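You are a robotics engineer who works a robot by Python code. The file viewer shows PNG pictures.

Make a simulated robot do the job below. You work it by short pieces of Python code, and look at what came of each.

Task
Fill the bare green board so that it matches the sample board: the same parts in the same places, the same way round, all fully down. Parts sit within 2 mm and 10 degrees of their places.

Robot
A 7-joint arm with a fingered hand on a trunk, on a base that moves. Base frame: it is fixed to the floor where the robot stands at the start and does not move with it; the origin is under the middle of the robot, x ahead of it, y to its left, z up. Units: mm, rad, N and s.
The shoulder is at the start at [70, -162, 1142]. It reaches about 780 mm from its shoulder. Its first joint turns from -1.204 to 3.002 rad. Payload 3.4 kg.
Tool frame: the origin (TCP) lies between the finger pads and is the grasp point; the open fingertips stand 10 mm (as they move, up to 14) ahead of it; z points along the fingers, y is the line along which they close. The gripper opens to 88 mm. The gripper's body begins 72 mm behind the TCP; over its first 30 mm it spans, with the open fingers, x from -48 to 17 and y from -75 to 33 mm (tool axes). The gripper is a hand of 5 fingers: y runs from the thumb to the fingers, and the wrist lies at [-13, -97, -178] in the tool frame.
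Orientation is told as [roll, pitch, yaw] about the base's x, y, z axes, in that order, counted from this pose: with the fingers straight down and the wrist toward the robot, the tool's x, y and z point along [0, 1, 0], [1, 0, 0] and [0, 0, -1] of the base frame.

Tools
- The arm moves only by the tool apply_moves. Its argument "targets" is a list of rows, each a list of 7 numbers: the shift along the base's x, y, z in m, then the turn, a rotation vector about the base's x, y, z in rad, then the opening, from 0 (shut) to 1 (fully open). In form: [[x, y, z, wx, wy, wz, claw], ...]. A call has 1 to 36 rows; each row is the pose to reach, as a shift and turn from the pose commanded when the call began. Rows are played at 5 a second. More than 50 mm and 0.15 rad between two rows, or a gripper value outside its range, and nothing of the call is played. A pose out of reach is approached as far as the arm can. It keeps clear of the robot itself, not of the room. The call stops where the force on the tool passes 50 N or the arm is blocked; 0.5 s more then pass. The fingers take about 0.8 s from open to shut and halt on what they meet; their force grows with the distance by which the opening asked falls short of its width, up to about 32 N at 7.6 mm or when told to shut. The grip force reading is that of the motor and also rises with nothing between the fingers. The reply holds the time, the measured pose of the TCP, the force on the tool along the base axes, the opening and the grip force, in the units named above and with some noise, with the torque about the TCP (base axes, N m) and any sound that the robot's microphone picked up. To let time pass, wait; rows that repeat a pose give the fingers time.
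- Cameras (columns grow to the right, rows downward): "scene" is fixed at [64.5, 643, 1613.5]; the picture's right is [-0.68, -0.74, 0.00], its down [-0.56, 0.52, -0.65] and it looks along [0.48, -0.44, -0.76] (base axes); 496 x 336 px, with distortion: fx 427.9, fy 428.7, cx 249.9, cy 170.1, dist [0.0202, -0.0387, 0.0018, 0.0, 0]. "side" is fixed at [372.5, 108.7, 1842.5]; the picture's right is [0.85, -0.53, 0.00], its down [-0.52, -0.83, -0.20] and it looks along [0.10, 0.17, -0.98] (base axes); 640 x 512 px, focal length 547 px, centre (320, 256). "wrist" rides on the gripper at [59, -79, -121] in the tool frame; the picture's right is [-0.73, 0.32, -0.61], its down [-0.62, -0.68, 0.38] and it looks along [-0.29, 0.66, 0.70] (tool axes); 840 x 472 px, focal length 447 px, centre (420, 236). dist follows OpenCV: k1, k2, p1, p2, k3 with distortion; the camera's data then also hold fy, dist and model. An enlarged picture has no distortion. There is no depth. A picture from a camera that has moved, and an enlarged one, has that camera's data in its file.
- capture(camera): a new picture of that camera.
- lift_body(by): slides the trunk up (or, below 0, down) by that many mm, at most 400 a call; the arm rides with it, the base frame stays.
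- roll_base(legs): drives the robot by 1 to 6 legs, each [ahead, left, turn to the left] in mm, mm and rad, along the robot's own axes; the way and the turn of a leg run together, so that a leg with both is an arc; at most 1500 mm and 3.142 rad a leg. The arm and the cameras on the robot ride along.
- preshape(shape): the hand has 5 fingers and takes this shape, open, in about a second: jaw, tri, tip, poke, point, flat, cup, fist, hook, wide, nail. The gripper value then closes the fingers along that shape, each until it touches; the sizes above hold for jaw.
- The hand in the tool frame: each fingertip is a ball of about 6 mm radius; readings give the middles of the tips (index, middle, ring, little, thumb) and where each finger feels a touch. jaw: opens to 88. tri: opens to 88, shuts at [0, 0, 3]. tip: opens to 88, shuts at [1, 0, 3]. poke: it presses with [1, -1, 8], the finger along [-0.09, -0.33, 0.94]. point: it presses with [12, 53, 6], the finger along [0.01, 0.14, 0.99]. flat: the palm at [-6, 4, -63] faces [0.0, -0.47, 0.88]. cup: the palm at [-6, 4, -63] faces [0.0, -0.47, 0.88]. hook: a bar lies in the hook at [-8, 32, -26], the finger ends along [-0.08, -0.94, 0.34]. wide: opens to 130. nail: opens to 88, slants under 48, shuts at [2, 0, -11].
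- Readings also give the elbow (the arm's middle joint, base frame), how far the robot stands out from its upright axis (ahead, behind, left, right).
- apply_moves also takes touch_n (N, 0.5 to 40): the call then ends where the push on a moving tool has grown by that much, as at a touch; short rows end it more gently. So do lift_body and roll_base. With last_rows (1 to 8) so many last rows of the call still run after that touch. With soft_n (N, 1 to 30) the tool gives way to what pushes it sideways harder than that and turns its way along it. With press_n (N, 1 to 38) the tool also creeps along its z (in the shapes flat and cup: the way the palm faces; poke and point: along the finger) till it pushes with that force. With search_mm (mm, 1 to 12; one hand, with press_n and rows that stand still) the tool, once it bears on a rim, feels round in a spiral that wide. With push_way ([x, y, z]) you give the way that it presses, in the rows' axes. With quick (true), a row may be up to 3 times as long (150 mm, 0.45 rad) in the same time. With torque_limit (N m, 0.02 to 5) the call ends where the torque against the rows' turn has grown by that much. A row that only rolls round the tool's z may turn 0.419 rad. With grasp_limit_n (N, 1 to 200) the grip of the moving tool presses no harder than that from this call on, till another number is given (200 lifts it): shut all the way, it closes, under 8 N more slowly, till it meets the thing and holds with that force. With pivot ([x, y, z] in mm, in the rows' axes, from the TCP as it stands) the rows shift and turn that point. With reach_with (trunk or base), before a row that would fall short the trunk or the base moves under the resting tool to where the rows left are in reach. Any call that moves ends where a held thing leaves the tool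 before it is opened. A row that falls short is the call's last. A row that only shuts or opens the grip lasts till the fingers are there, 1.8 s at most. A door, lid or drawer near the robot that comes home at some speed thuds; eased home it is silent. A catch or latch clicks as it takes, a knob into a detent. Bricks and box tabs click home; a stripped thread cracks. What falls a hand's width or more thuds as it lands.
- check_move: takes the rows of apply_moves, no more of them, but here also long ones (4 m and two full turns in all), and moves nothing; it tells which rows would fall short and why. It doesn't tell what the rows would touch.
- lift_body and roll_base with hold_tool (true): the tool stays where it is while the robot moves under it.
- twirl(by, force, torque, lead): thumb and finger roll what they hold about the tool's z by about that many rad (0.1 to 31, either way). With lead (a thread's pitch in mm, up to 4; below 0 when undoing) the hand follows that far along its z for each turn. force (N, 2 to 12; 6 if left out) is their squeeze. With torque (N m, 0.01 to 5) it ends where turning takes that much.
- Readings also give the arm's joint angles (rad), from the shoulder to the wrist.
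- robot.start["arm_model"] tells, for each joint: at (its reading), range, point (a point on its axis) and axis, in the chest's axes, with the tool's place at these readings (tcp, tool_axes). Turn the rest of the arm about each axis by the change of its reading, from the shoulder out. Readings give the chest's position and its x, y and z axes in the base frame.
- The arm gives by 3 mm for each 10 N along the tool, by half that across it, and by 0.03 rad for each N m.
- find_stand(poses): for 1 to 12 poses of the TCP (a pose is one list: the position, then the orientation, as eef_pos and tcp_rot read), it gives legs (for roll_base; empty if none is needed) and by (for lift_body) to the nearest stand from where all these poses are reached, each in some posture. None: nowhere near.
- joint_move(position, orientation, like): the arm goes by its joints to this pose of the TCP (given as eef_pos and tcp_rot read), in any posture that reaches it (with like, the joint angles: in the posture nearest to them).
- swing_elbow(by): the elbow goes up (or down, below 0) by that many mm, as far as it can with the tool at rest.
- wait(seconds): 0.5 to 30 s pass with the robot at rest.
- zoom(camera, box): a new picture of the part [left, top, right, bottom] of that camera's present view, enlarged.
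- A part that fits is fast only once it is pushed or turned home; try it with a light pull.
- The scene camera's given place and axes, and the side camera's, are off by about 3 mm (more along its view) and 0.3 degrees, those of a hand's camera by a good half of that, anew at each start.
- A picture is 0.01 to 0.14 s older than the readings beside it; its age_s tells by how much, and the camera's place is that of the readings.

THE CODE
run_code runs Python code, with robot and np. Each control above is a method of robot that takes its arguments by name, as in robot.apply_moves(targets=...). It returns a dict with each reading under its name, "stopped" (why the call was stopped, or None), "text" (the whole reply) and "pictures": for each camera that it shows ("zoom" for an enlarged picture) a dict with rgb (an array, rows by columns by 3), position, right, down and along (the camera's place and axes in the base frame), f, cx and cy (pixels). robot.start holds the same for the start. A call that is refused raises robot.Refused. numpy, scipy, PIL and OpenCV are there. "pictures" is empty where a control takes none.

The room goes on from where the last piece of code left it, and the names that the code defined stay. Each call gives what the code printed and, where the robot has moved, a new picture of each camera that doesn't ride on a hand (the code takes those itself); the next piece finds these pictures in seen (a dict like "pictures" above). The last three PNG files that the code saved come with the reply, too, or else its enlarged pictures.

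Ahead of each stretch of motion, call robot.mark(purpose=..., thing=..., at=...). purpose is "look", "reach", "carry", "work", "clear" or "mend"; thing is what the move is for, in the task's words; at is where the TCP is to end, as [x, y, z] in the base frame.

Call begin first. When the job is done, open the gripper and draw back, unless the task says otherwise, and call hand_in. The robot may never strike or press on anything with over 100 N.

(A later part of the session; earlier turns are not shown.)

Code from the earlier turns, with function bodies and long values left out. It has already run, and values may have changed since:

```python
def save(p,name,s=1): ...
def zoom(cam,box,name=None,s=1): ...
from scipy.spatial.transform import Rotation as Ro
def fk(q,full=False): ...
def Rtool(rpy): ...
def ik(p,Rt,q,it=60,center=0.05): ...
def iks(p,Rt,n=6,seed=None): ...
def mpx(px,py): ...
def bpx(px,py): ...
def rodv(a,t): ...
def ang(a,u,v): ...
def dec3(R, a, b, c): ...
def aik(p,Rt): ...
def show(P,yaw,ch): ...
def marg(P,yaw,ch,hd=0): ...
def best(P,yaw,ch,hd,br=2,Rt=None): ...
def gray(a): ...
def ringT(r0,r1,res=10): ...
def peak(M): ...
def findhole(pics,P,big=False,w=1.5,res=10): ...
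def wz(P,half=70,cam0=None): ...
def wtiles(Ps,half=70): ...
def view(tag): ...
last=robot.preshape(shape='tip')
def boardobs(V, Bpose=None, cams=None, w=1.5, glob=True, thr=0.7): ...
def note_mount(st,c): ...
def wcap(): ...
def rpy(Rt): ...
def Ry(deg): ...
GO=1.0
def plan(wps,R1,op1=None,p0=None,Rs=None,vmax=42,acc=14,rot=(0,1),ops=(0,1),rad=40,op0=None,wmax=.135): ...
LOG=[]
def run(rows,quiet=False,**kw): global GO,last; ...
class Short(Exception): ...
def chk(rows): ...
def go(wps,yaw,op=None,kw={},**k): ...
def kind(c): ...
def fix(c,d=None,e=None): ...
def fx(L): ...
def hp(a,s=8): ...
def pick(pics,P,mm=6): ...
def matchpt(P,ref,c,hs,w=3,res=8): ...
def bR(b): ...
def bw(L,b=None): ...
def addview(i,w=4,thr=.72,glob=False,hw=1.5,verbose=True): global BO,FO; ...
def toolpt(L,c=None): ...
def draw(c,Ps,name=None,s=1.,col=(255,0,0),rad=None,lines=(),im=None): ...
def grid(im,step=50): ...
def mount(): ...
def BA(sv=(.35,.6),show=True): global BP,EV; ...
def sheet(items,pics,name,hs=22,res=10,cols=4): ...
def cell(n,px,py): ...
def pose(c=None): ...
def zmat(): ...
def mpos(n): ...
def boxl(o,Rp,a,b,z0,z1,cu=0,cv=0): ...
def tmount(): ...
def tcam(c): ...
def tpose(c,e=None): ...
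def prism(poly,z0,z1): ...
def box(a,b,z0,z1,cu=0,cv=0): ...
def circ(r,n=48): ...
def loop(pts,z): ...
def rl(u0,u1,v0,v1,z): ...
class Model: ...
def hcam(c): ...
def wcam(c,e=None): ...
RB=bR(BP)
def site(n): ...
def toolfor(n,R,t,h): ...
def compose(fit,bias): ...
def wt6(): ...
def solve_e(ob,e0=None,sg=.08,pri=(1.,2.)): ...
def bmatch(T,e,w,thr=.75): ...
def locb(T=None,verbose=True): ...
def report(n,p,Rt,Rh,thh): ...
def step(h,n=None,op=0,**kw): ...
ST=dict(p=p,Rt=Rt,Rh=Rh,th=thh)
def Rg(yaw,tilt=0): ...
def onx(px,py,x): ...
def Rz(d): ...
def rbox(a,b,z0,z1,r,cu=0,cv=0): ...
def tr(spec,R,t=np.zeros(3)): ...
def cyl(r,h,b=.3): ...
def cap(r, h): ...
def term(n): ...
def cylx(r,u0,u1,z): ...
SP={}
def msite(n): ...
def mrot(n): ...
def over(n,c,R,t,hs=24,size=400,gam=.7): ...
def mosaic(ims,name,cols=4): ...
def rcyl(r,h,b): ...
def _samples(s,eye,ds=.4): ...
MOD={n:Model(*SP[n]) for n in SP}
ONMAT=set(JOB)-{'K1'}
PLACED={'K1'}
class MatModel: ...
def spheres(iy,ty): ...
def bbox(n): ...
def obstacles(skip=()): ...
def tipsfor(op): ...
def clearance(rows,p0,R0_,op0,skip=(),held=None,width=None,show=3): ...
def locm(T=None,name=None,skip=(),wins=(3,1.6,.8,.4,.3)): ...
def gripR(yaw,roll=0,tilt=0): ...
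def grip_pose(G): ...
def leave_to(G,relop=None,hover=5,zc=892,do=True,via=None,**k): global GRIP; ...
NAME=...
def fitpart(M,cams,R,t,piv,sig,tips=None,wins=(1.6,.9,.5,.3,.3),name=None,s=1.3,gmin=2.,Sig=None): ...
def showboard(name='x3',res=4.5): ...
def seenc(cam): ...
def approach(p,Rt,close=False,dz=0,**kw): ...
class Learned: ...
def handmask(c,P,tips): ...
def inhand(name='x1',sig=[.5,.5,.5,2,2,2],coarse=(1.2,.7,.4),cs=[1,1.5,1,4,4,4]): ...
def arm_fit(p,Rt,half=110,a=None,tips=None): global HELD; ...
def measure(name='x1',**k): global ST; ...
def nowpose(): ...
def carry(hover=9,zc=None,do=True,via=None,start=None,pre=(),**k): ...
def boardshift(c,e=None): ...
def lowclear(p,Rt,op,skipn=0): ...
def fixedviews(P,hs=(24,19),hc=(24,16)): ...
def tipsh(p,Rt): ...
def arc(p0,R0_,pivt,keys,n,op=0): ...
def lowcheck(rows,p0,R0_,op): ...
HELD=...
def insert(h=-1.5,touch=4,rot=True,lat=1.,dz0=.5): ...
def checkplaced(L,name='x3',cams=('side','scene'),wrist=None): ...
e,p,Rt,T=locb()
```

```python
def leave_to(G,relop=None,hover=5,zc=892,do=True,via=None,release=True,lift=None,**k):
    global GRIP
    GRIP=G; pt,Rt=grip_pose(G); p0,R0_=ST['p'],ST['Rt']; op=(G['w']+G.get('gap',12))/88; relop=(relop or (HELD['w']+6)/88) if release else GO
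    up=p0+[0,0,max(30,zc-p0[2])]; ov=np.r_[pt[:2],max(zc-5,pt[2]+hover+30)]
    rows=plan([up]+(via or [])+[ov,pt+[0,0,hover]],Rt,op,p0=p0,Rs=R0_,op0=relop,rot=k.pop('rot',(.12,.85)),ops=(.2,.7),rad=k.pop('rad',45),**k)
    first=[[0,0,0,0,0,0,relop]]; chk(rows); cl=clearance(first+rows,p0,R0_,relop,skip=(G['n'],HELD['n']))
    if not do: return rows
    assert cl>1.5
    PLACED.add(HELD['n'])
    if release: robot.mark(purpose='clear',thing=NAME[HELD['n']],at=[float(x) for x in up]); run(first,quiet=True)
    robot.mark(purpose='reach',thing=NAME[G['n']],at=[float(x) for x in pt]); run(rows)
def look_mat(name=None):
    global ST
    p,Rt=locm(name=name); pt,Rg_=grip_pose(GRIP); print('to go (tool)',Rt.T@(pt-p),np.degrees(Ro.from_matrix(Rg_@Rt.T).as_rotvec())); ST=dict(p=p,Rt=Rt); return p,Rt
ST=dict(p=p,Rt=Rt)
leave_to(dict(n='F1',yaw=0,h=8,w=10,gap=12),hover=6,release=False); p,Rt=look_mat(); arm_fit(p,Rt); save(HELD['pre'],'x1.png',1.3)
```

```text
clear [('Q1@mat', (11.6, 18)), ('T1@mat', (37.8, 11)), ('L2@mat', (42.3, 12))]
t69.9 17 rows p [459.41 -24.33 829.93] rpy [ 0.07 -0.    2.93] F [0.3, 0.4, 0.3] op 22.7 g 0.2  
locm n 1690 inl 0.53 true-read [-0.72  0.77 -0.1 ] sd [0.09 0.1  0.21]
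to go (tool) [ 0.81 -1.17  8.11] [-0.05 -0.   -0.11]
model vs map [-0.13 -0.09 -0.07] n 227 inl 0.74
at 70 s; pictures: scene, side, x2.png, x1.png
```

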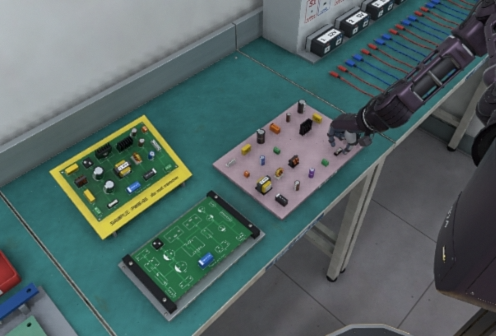

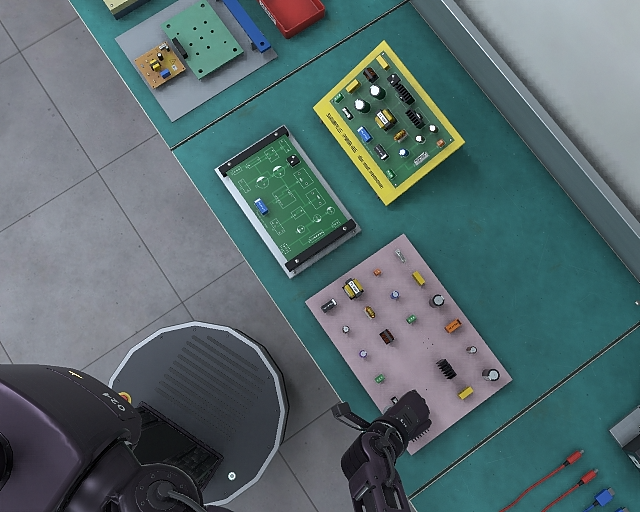

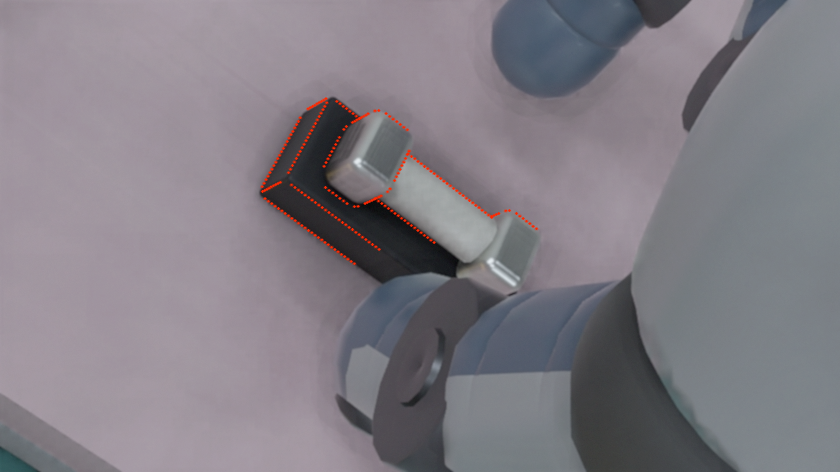

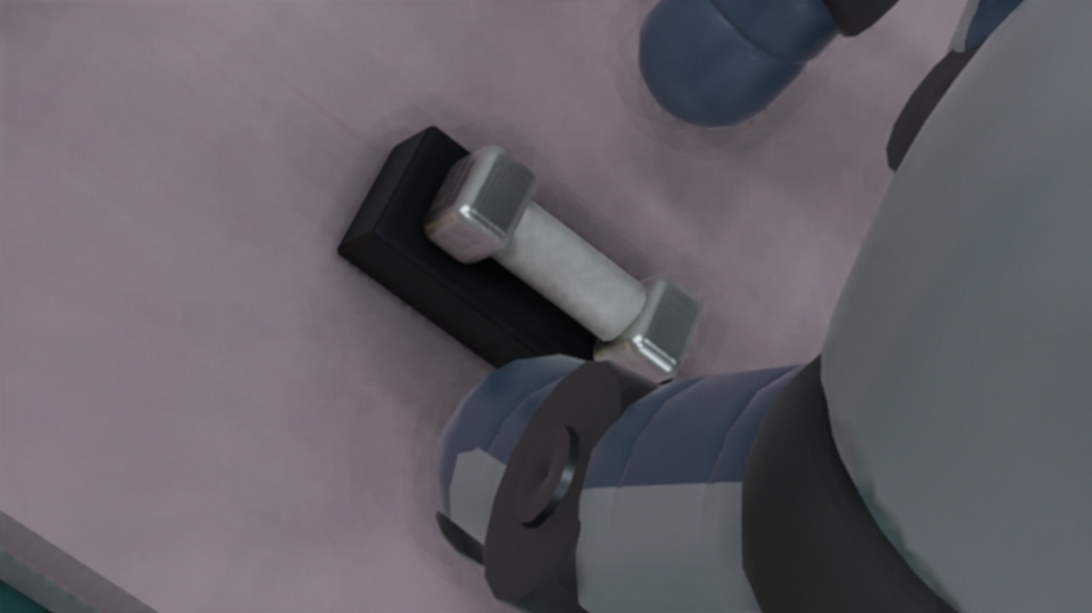

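```python
def take(force=8,dz=0,name='x1'):
    global ST
    p,Rt=ST['p'],ST['Rt']; pt,Rg_=grip_pose(GRIP); pt=pt+[0,0,dz]; d=(pt-p)/1000; rv=Ro.from_matrix(Rg_@Rt.T).as_rotvec(); n=2 if abs(d[2])<.009 else 3
    fr=np.arange(1,n+1)/n; fl=np.minimum(1,fr*1.5); rows=[[float(x) for x in (*(d[:2]*b),d[2]*a,*(rv*b),GO)] for a,b in zip(fr,fl)]
    rows+=[rows[-1][:6]+[(GRIP['w']+5)/88],rows[-1][:6]+[0.]]
    run(rows,grasp_limit_n=force); R,t=HELD['fit']; Rw,tw=Rt@R,p+Rt@t; HELD['fit']=(Rg_.T@Rw,Rg_.T@(tw-pt)); HELD['R0']=HELD['fit'][0]
    return held_look(name)
def held_look(name='x1',onmat=True):
    global ST
    if onmat:
        p,Rt=locm(skip=[HELD['n']],wins=(2.5,1.2,.5,.3)); ST=dict(p=p,Rt=Rt); n=HELD['n']; HELD['fit']=(Rt.T@mrot(n),Rt.T@(msite(n)-p))
    Rh,th_=inhand(name); tp=np.array(last['fingertips'])[[0,4]]; to=last.get('touch') or [None]*5
    print('tips in part',((tp-th_)@Rh).round(1).tolist(),'touch in part',[None if x is None else ((np.array(x)-th_)@Rh).round(1).tolist() for x in (to[0],to[4])])
take(5,dz=.3)
```

```text
t72.1 4 rows p [457.69 -22.28 821.57] rpy [ 0.07 -0.03  2.95] F [0.1, 0.4, 0.4] op 12.8 g 5.5  
locm n 1523 inl 0.58 true-read [-1.19 -0.14 -0.31] sd [0.1  0.11 0.21]
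inhand moved [ 0.01 -0.46  0.07] piv [-0.12 -0.51  2.  ] turned since mat [-1.32 -0.03 -0.13] n 564 inl 0.95 [535, 536, 534] sd [0.13 0.24 0.37 0.5  0.38 0.42]
tips in part [[-0.4, 9.9, 8.1], [0.1, -10.8, 8.1]] touch in part [[-1.3, 5.5, 7.7], [-0.4, -5.4, 9.7]]
at 72 s; pictures: scene, side, x1.png
```

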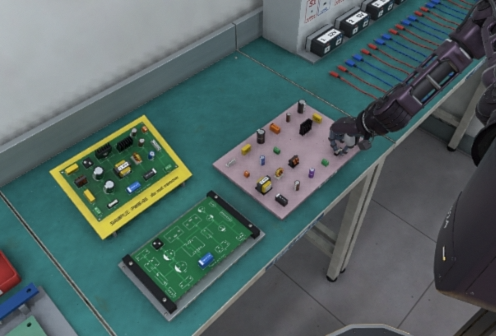

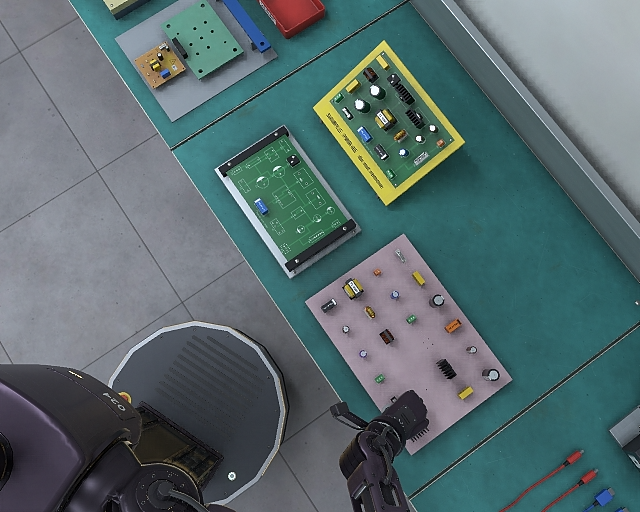

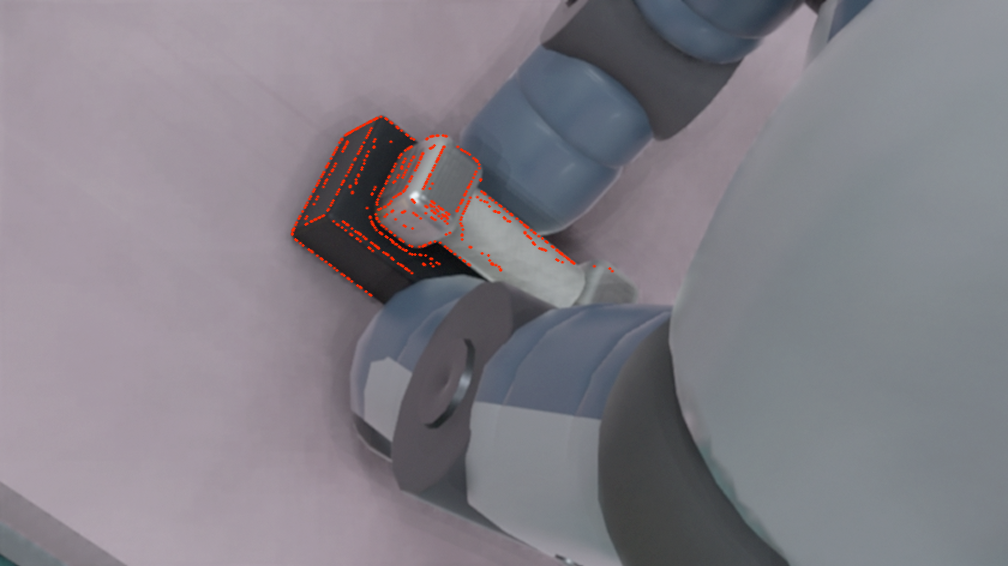

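```python
def carry(hover=8,zc=None,do=True,via=None,force=8,**k):
    n=HELD['n']; Rh,th_=HELD['fit']; pt,Rt=toolfor(n,Rh,th_,hover); p0,R0_=ST['p'],ST['Rt']; zc=zc or 868+th_[2]
    rows=plan([np.r_[p0[:2],zc]]+(via or [])+[np.r_[pt[:2],max(zc+4,pt[2]+25)],pt],Rt,0,p0=p0,Rs=R0_,op0=0,rot=k.pop('rot',(.1,.88)),rad=k.pop('rad',40),**k)
    chk(rows); cl=clearance(rows,p0,R0_,0,skip=(n,),held=(n,Rh,th_),width=HELD['w']-2); print(len(rows),'rows to',pt,np.degrees(rpy(Rt)))
    if not do: return rows
    assert cl>1
    robot.mark(purpose='carry',thing=NAME[n],at=[float(x) for x in pt-[0,0,hover]]); run(rows,grasp_limit_n=force); ONMAT.discard(n)
    assert not last['stopped']
carry(hover=8); measure(); print('tips in part',(np.array(last['fingertips'])[[0,4]]-ST['th'])@ST['Rh'])
```

```text
clear [('Q1@mat', (7.3, 1)), ('K1', (23.0, 15)), ('purple', (28.3, 5))]
17 rows to [431.74 476.94 842.97] [0.03 1.32 2.57]
t76.9 17 rows p [432.19 476.14 843.73] rpy [-0.14  1.04  2.36] F [-0.4, 0.0, -0.3] op 11.1 g 8.6  
locb n 43 in 43 med 0.019 true-read [-1.42  0.87 -0.17] sd [0.18 0.16 0.15]
inhand moved [0.9  0.03 0.26] piv [ 0.79 -0.48  2.26] turned since mat [-0.36  0.05 -1.65] n 474 inl 0.88 [269, 419, 415] sd [0.13 0.24 0.37 0.59 0.4  0.52]
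F1 base off(u,v,h) [-1.02 -1.02  8.32] rot [-0.63  0.02  1.29] pin tips mean [-1.02 -1.06  4.32] max xy 1.66
tips in part [[ -0.7    7.5    8.32]
 [ -0.2  -10.02   8.22]]
at 77 s; pictures: scene, side, x1.png
```

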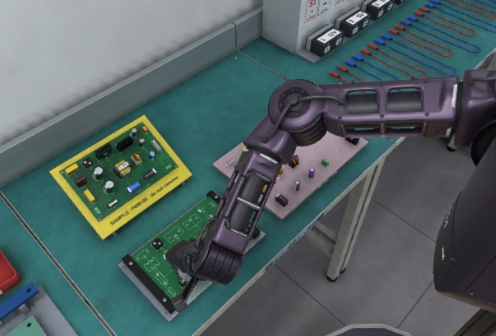

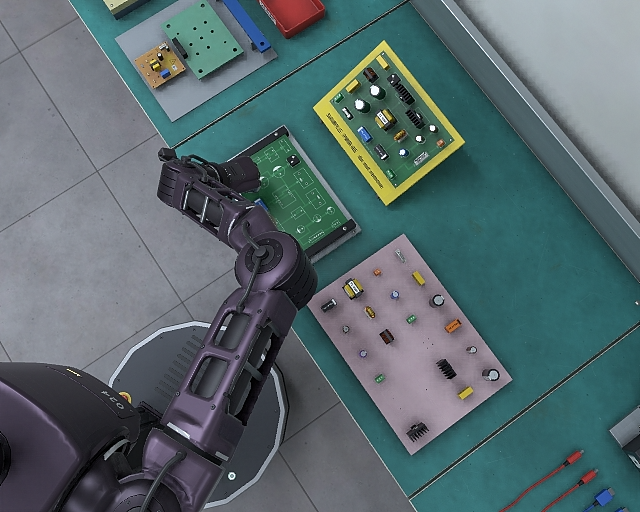

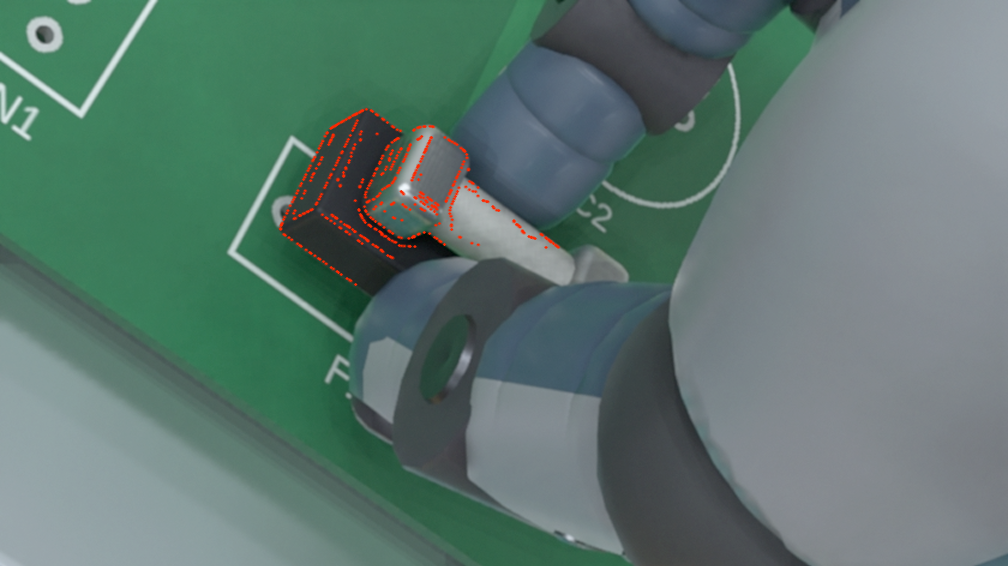

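```python
def err(): return np.linalg.norm(ST['tp'][:,:2],axis=1).max()
def place(h1=5.5,tol=1.1,touch=5,**k):
    if ST['d'][2]>7.5 or err()>tol: step(h1,touch_n=2.5); measure(**k)
    if err()>tol+.4 or ST['d'][2]<4.3 and err()>.6: print('not aligned yet'); return
    insert(-2,touch,dz0=min(.6,max(0,ST['d'][2]-4.6))); measure(**k)
place()
```

```text
t77.7 2 rows p [432.93 474.96 841.59] rpy [-0.22  0.4   1.04] F [1.0, -0.9, 0.1] op 11.1 g 8.3  
locb n 44 in 44 med 0.018 true-read [-0.08  0.68 -1.4 ] sd [0.17 0.15 0.15]
inhand moved [ 0.04 -0.07 -0.05] piv [ 0.82 -0.54  2.22] turned since mat [-0.08  0.13 -1.52] n 474 inl 0.87 [410, 411, 409] sd [0.13 0.24 0.38 0.67 0.42 0.56]
F1 base off(u,v,h) [0.41 0.99 4.99] rot [-0.46 -0.   -0.12] pin tips mean [0.41 0.96 0.99] max xy 1.06
t79.5 5 rows p [431.3  475.2  833.51] rpy [-0.09  0.43  1.08] F [0.8, 0.9, 2.2] op 11.1 g 8.5 STOP stopped in row 5: the force on the tool changed by as much as was asked; the commanded pose now lies on the row's line, as far along as the tool got
locb n 42 in 42 med 0.018 true-read [0.3  0.84 0.81] sd [0.17 0.15 0.16]
inhand moved [-0.09  0.39 -0.42] piv [ 0.73 -0.15  1.8 ] turned since mat [-0.75  0.39 -2.22] n 462 inl 0.82 [348, 369, 379] sd [0.14 0.25 0.37 0.75 0.54 0.48]
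F1 base off(u,v,h) [ 0.    0.29 -0.47] rot [0.36 0.32 0.59] pin tips mean [-0.02  0.31 -4.47] max xy 0.42
at 79 s; pictures: scene, side, x1.png
```

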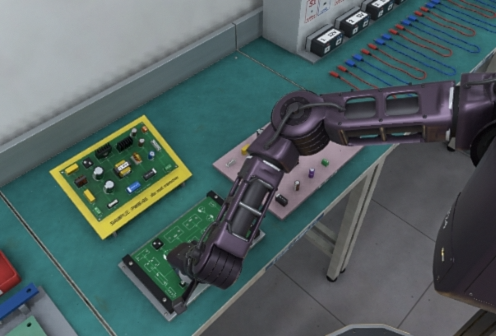

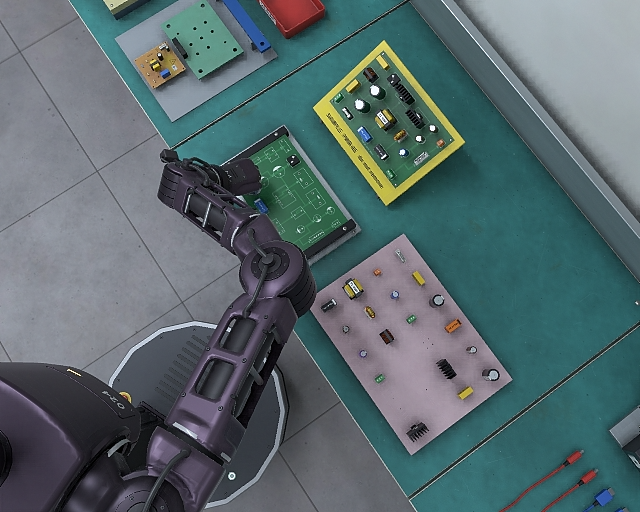

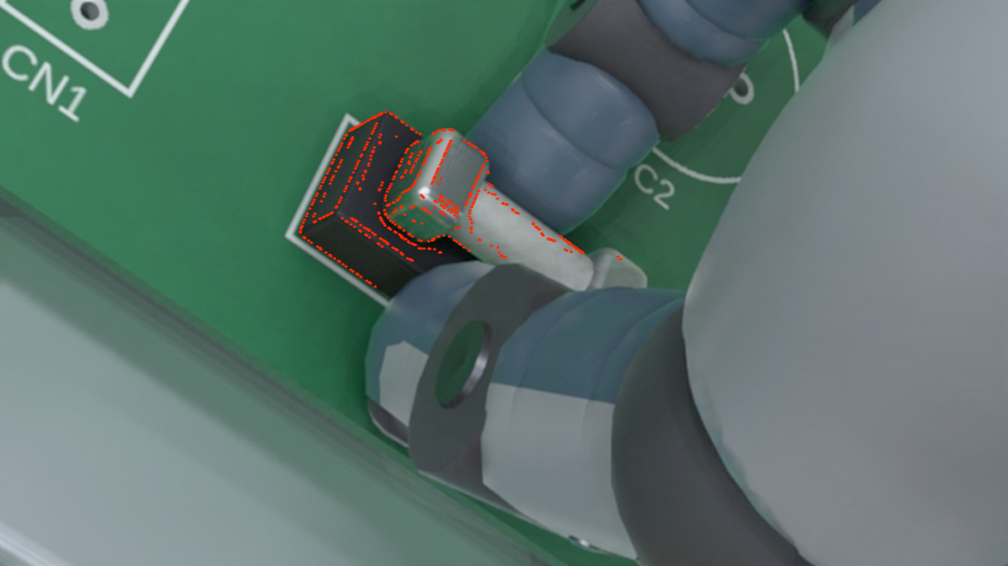

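```python
leave_to(dict(n='CN3',yaw=90,h=8.2,w=28,gap=9,at=(-1.5,0)),hover=7); p,Rt=look_mat(); arm_fit(p,Rt,half=125); checkplaced(['F1','BR1'])
```

```text
clear [('CX2@mat', (6.6, 19)), ('K1', (21.4, 1)), ('railL', (37.4, 1))]
t85.1 18 rows p [614.34 202.09 827.79] rpy [-0.   -0.42 92.92] F [-0.1, -0.6, -0.3] op 34.5 g 0.0  
locm n 788 inl 0.68 true-read [-1.26  0.11 -0.58] sd [0.15 0.17 0.12]
to go (tool) [0.55 0.07 5.28] [-0.39 -0.18 -0.07]
model vs map [-0.03  0.12  0.01] n 444 inl 0.69
F1 off [ 0.16 -0.4  -2.31] rot [-10.    -0.48  -0.01] inl 0.76 sd [0.04 0.06 0.1 ]
BR1 off [-0.13 -0.22 -0.31] rot [-0.44 -0.92 -0.32] inl 0.67 sd [0.06 0.06 0.07]
at 85 s; pictures: scene, side, x2.png, x3.png
```

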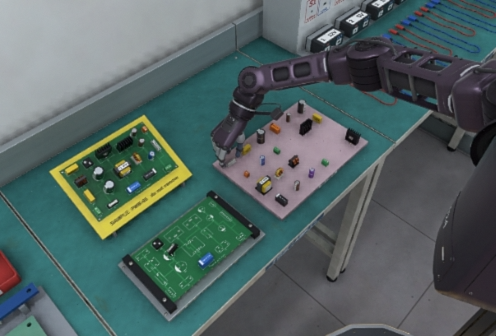

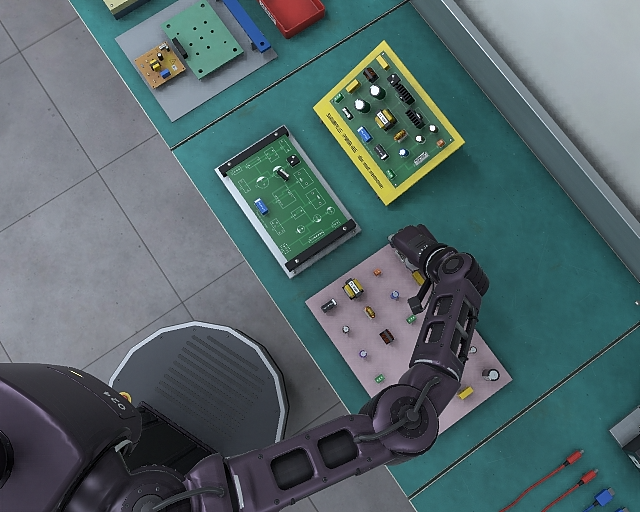

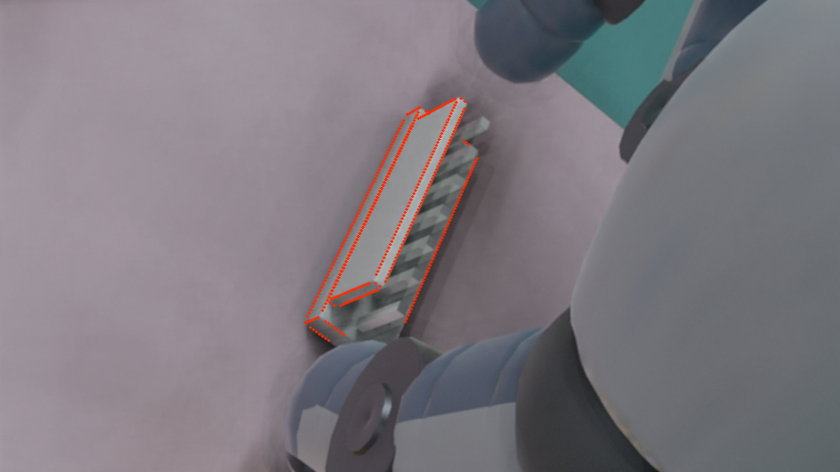

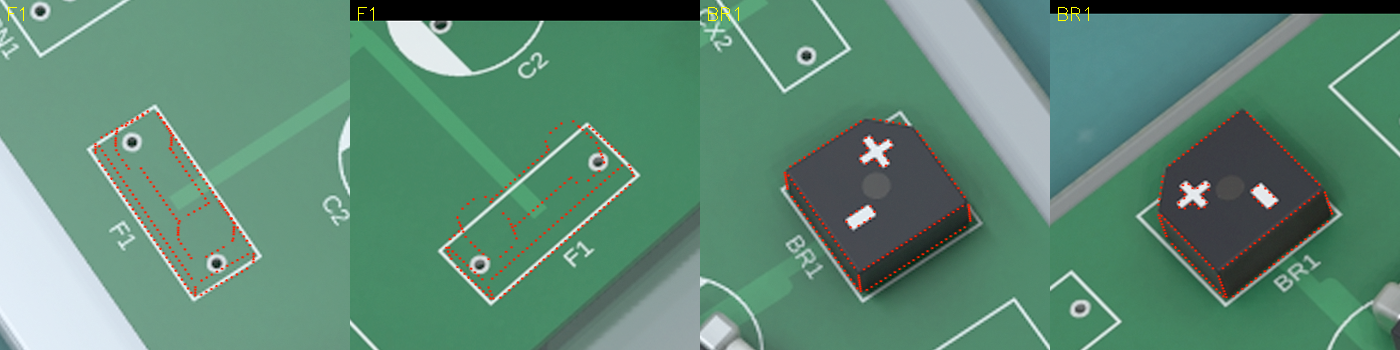

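```python
print(LOG[-2][0]['text']); save(LOG[-2][1]['rgb'][200:440,260:600],'w1.png',3)
s1=zoom('side',[262,158,302,190],'x1',1.3); s2=zoom('scene',[151,235,193,263],'x2',1.8)
```

```text
time_s: 80.2
eef_pos: [430.6, 476.4, 834.8]
tcp_rot: [-0.001, 0.005, 0.017]
ft_force: [0.5, -0.4, 1.6]
mean force: [0.97, 0.69, 1.87]
moment: [0.05, -0.02, -0.01]
opening: 14.4
grasp_force: 0.0
shape: tip
fingertips: [[1.5, 10.5, 3.0], [-6.4, -1.3, -49.1], [-20.7, -4.6, -55.5], [-31.5, -5.7, -58.7], [0.9, -10.6, 0.8]]
touch: [[3.0, 8.6, 7.5], -, -, -, -]
joint angles: [1.306, -0.031, -1.965, 1.332, 0.771, -1.407, 2.068]
elbow: [385.9, 230.2, 1130.3]
joints allow a turn about the tool's z of: [0.698, -1.396]
trunk travel left (down, up): [-705.0, 235.0]
robot x, y, heading: [-0.3, 186.0, 0.446]
stands out: [548.0, 261.0, 261.0, 261.0]
chest position: [1.9, 186.4, 1217.5]
chest axes: [[0.9026, 0.4304, -0.0008], [-0.4304, 0.9026, 0.0006], [0.001, -0.0001, 1.0]]
at 85 s; pictures: w1.png, x1.png, x2.png
```

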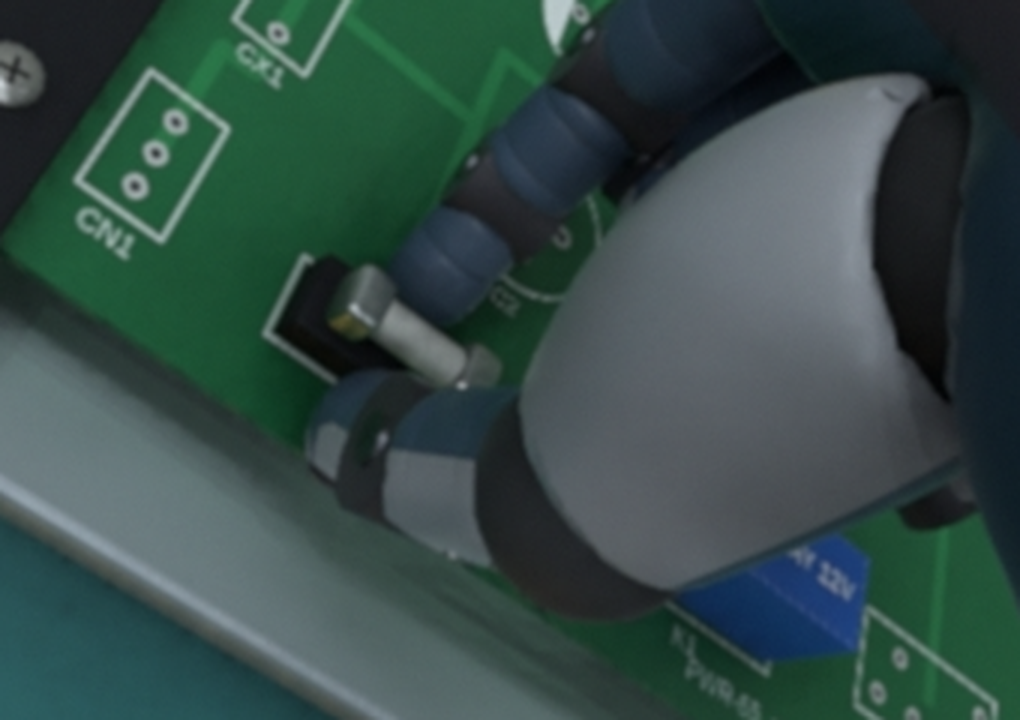

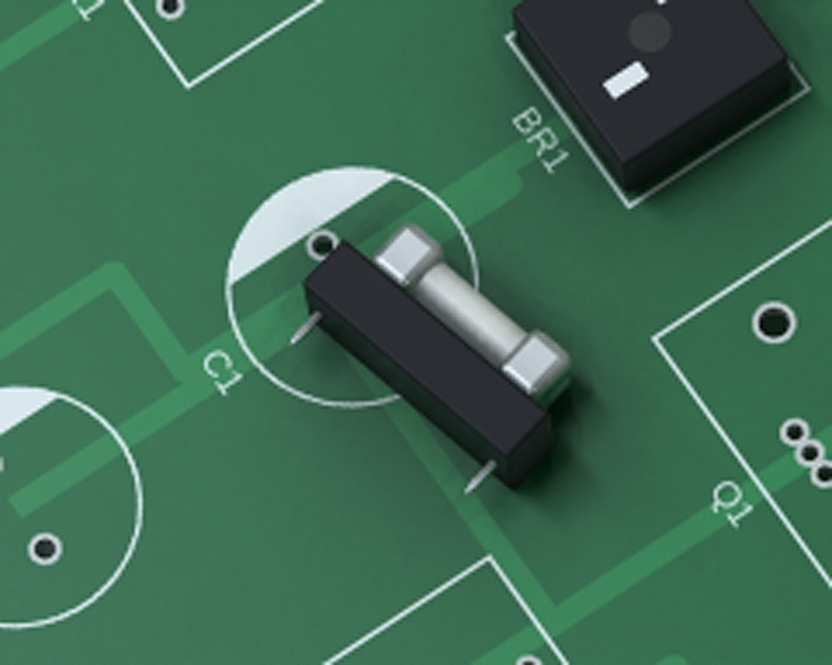

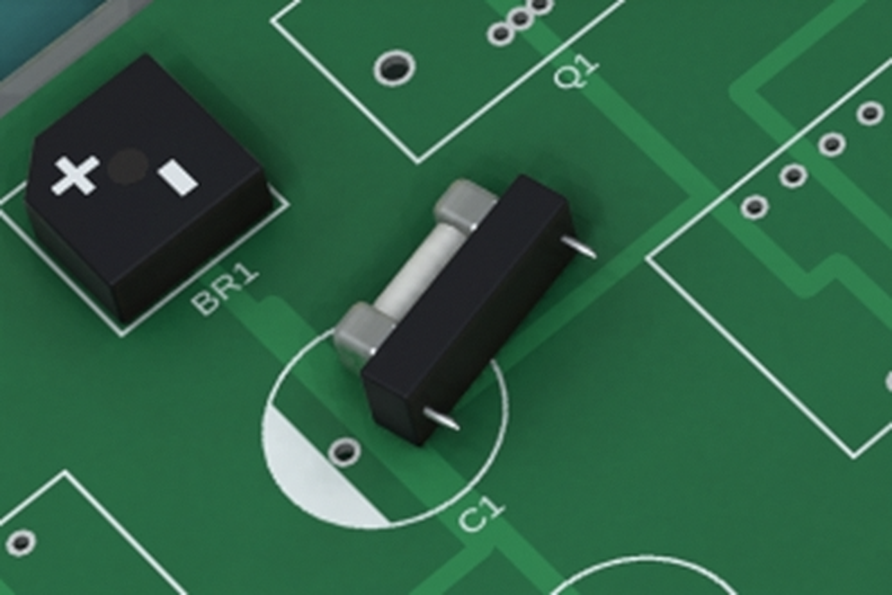

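```python
PLACED.discard('F1')
take(6,dz=.2)
```

```text
t87.1 4 rows p [613.13 201.97 822.9 ] rpy [-0.24 -0.04 92.89] F [1.5, 0.8, 0.3] op 22.8 g 6.1  
locm n 586 inl 0.73 true-read [-1.18  0.36 -0.26] sd [0.18 0.17 0.13]
inhand moved [-0.43  0.04 -0.3 ] piv [-0.68 -1.05  2.81] turned since mat [0.34 0.16 1.08] n 566 inl 0.74 [209, 420, 421] sd [0.16 0.23 0.34 0.65 0.28 0.3 ]
tips in part [[-2.7, 18.7, 8.6], [-2.0, -17.9, 8.9]] touch in part [[-2.3, 13.6, 8.2], [-2.1, -13.7, 9.3]]
at 87 s; pictures: scene, side, x1.png
```

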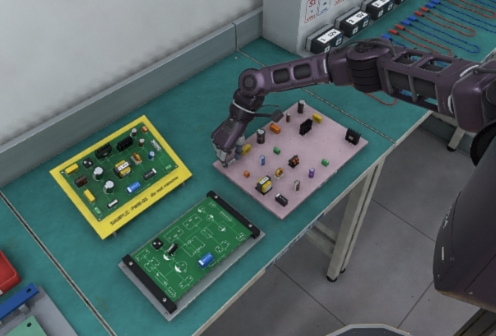

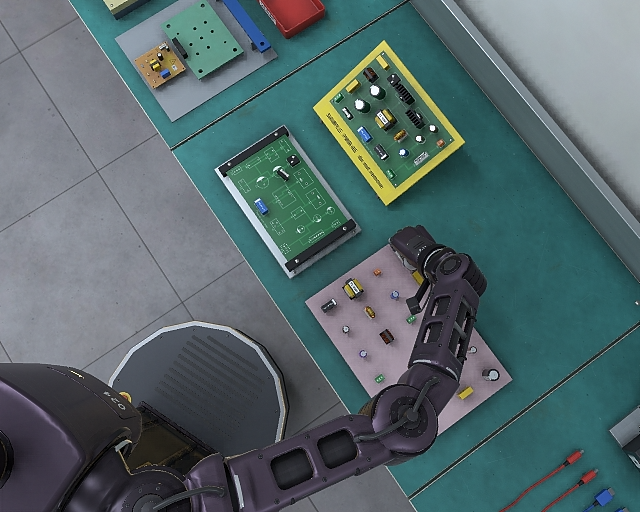

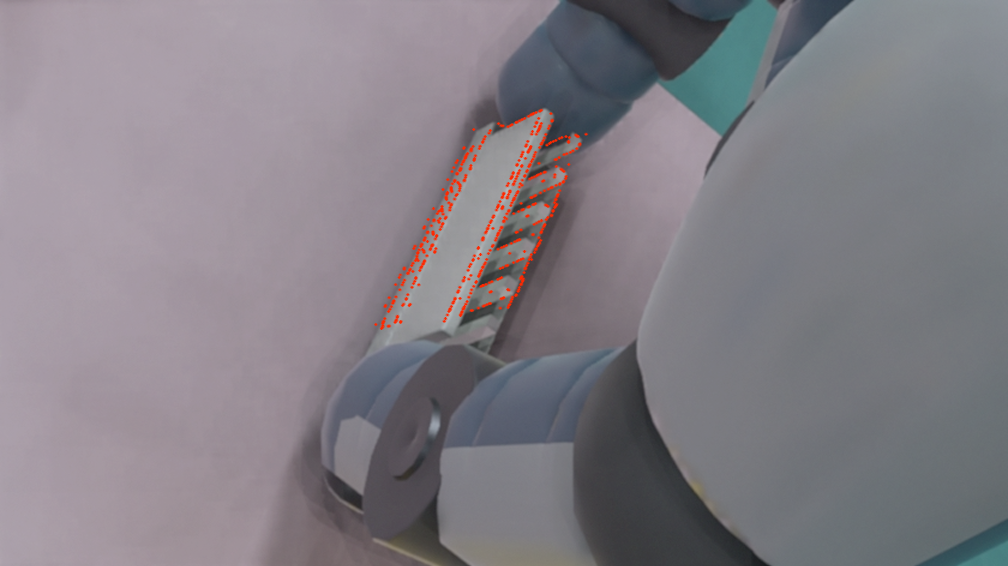

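```python
def tipsin(): print('tips in part',((np.array(last['fingertips'])[[0,4]]-HELD['fit'][1])@HELD['fit'][0]).round(1).tolist())
carry(hover=8.5,force=7); measure(); tipsin()
```

```text
clear [('railR', (4.6, 16)), ('CX2@mat', (9.0, 1)), ('CN2@mat', (43.6, 1))]
16 rows to [497.88 320.06 844.51] [-0.17 -0.34  3.78]
t90.8 16 rows p [499.52 320.53 845.63] rpy [ 0.16 -0.07  4.08] F [-0.2, -0.1, 0.2] op 22.0 g 7.3  
locb n 71 in 71 med 0.019 true-read [-0.44  0.02 -0.22] sd [0.1  0.1  0.04]
inhand moved [-0.06  0.03 -0.08] piv [-0.75 -1.02  2.73] turned since mat [ 0.17 -1.79 -0.13] n 415 inl 0.76 [314, 290, 289] sd [0.18 0.26 0.38 0.93 0.34 0.44]
CN3 base off(u,v,h) [-0.16  1.28  9.52] rot [ 0.01 -1.59  1.47] pin tips mean [-0.05  1.28  5.52] max xy 1.33
tips in part [[-2.4, 18.7, 8.5], [-2.5, -16.0, 9.6]]
at 91 s; pictures: scene, side, x1.png
```

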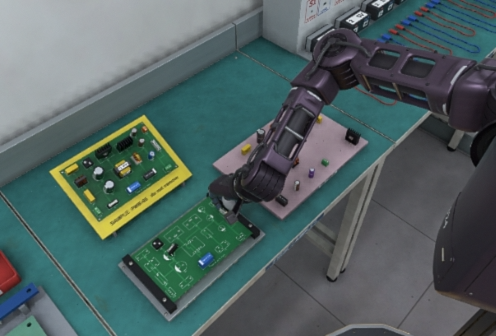

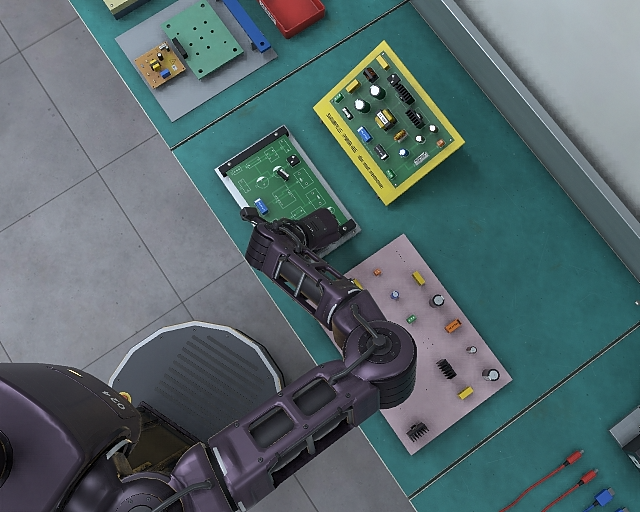

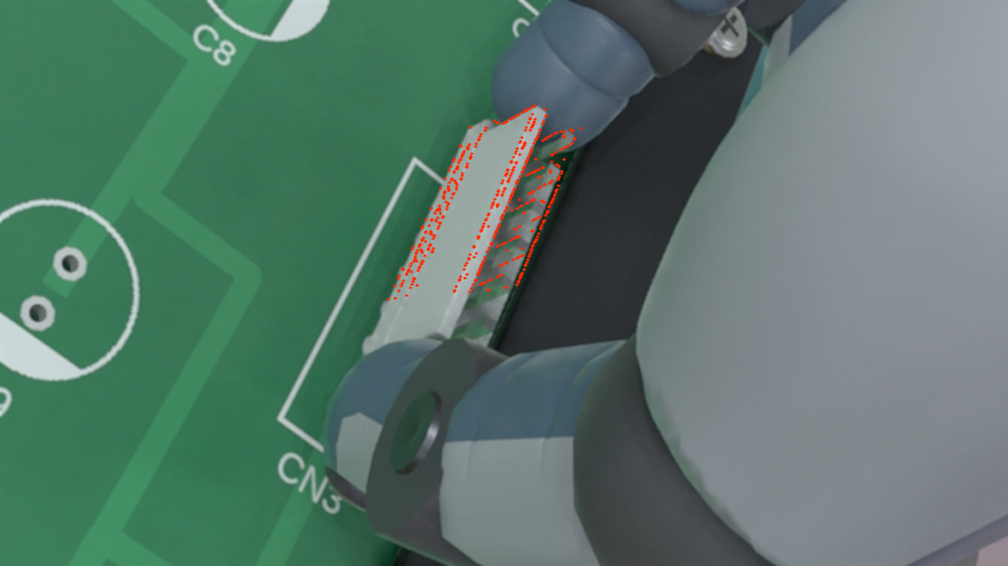

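```python
def cross(cams=(1,),name='x2',use=False,sig=[.4,.4,.4,2,2,2]):
    n=HELD['n']; Rw,tw=ST['Rt']@ST['Rh'],ST['p']+ST['Rt']@ST['th']; F=fixedviews(tw+[0,0,bbox(n)[1][2]/2]); C=[wcam(HELD['img'],ST['e'])]+[F[k] for k in cams]
    R,t,i=fitpart(MOD[n],C,Rw,tw,HELD['piv'],sig,last['fingertips'],wins=(.8,.5,.35,.3)); Rh,th_=ST['Rt'].T@R,ST['Rt'].T@(t-ST['p']); print('cross inl %.2f'%i['inl'],end=' ')
    d,a,tp=report(n,ST['p'],ST['Rt'],Rh,th_); mosaic([over(n,c,R,t,22,450) for c in C[:1]+F],name,3)
    if use: HELD['fit']=(Rh,th_); ST.update(Rh=Rh,th=th_,d=d,a=a,tp=tp)
cross()
```

```text
cross inl 0.49 CN3 base off(u,v,h) [-0.57  1.07  9.45] rot [-0.47  0.54  1.2 ] pin tips mean [-0.6   1.03  5.45] max xy 1.34
at 91 s; pictures: x2.png
```

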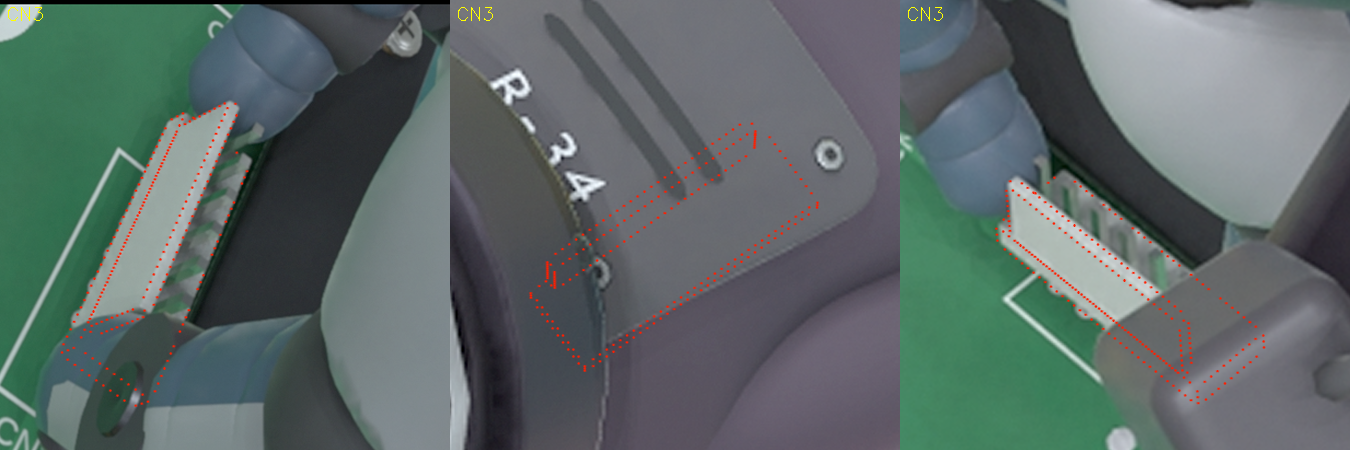

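```python
cross(use=True); step(5.5,touch_n=2.5); keep=HELD['fit']; measure(); HELD['fit']=keep; ST.update(Rh=keep[0],th=keep[1]); cross(use=True)
```

```text
cross inl 0.50 CN3 base off(u,v,h) [-0.57  1.08  9.45] rot [-0.53  0.52  1.09] pin tips mean [-0.61  1.04  5.45] max xy 1.33
t91.6 2 rows p [498.09 319.63 841.38] rpy [-0.63 -0.88  2.82] F [1.2, -0.7, -0.1] op 22.0 g 6.5  
locb n 70 in 70 med 0.019 true-read [-0.2  -0.62  0.05] sd [0.09 0.1  0.04]
inhand moved [-0.01 -0.05  0.06] piv [-0.64 -1.18  2.81] turned since mat [ 0.92 -0.28  0.06] n 417 inl 0.66 [277, 277, 277] sd [0.17 0.26 0.37 0.79 0.38 0.42]
CN3 base off(u,v,h) [ 1.13 -0.17  5.44] rot [-0.09 -0.86  0.06] pin tips mean [ 1.19 -0.18  1.44] max xy 1.21
cross inl 0.70 CN3 base off(u,v,h) [0.92 0.11 5.63] rot [ 0.38 -0.44  0.22] pin tips mean [0.95 0.14 1.63] max xy 1.01
at 92 s; pictures: scene, side, x1.png, x2.png
```

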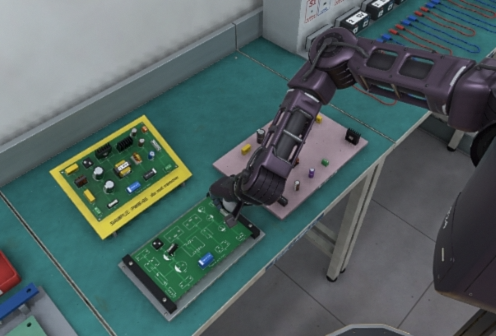

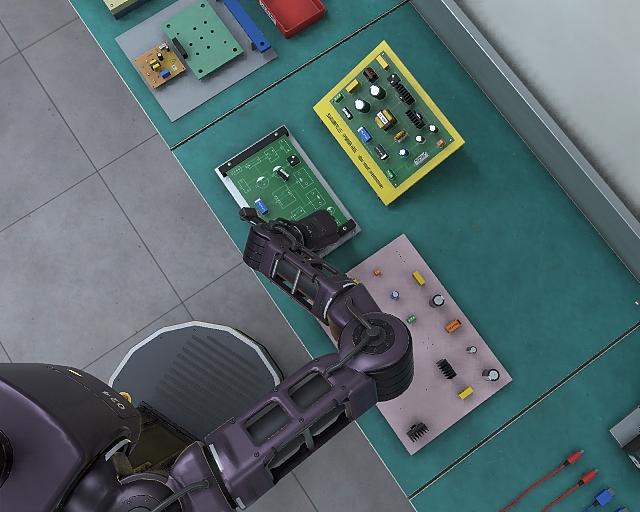

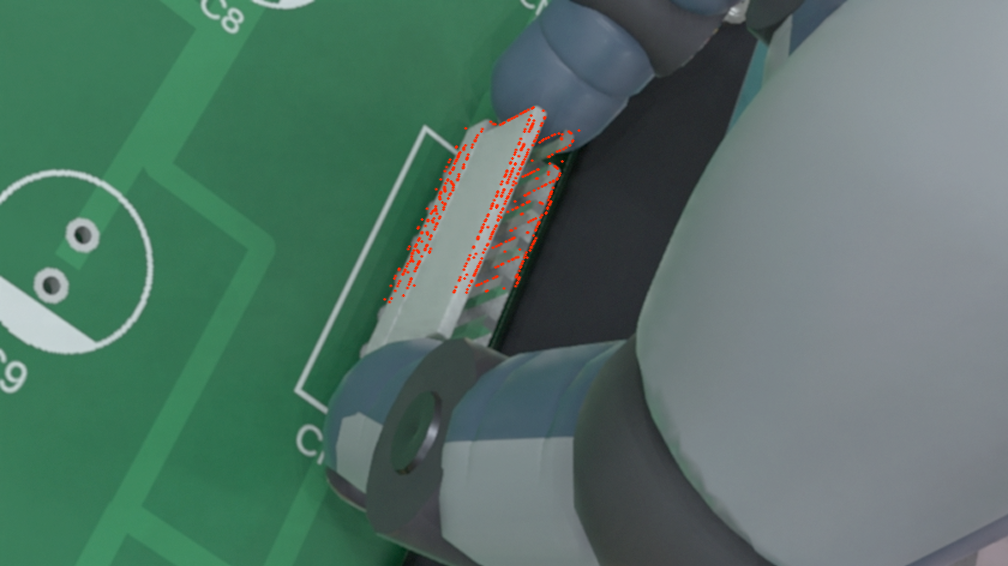

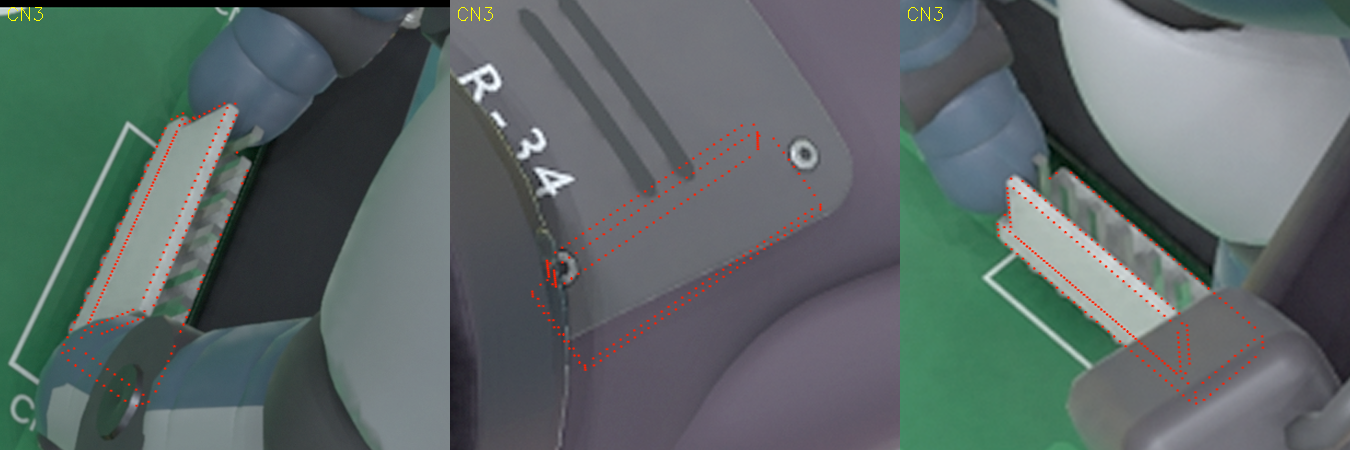

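```python
insert(-2,4.5); keep=HELD['fit']; measure(); cross()
```

```text
t93.4 5 rows p [498.26 319.91 835.04] rpy [-0.2  -0.53  2.34] F [0.4, -0.3, 3.1] op 22.3 g 7.4 STOP stopped in row 5: the force on the tool changed by as much as was asked; the commanded pose now lies on the row's line, as far along as the tool got
locb n 65 in 65 med 0.021 true-read [-0.44  0.63  0.39] sd [0.09 0.11 0.04]
inhand moved [-0.51  0.03 -0.26] piv [-1.01 -0.93  2.35] turned since mat [ 0.87 -0.23 -0.12] n 453 inl 0.79 [305, 282, 360] sd [0.17 0.25 0.36 0.92 0.34 0.44]
CN3 base off(u,v,h) [-0.13 -0.02 -0.12] rot [-0.42 -0.39 -0.27] pin tips mean [-0.11 -0.05 -4.11] max xy 0.17
cross inl 0.59 CN3 base off(u,v,h) [-0.16  0.06 -0.11] rot [-0.1  -0.22 -0.08] pin tips mean [-0.14  0.05 -4.11] max xy 0.17
at 93 s; pictures: scene, side, x1.png, x2.png
```

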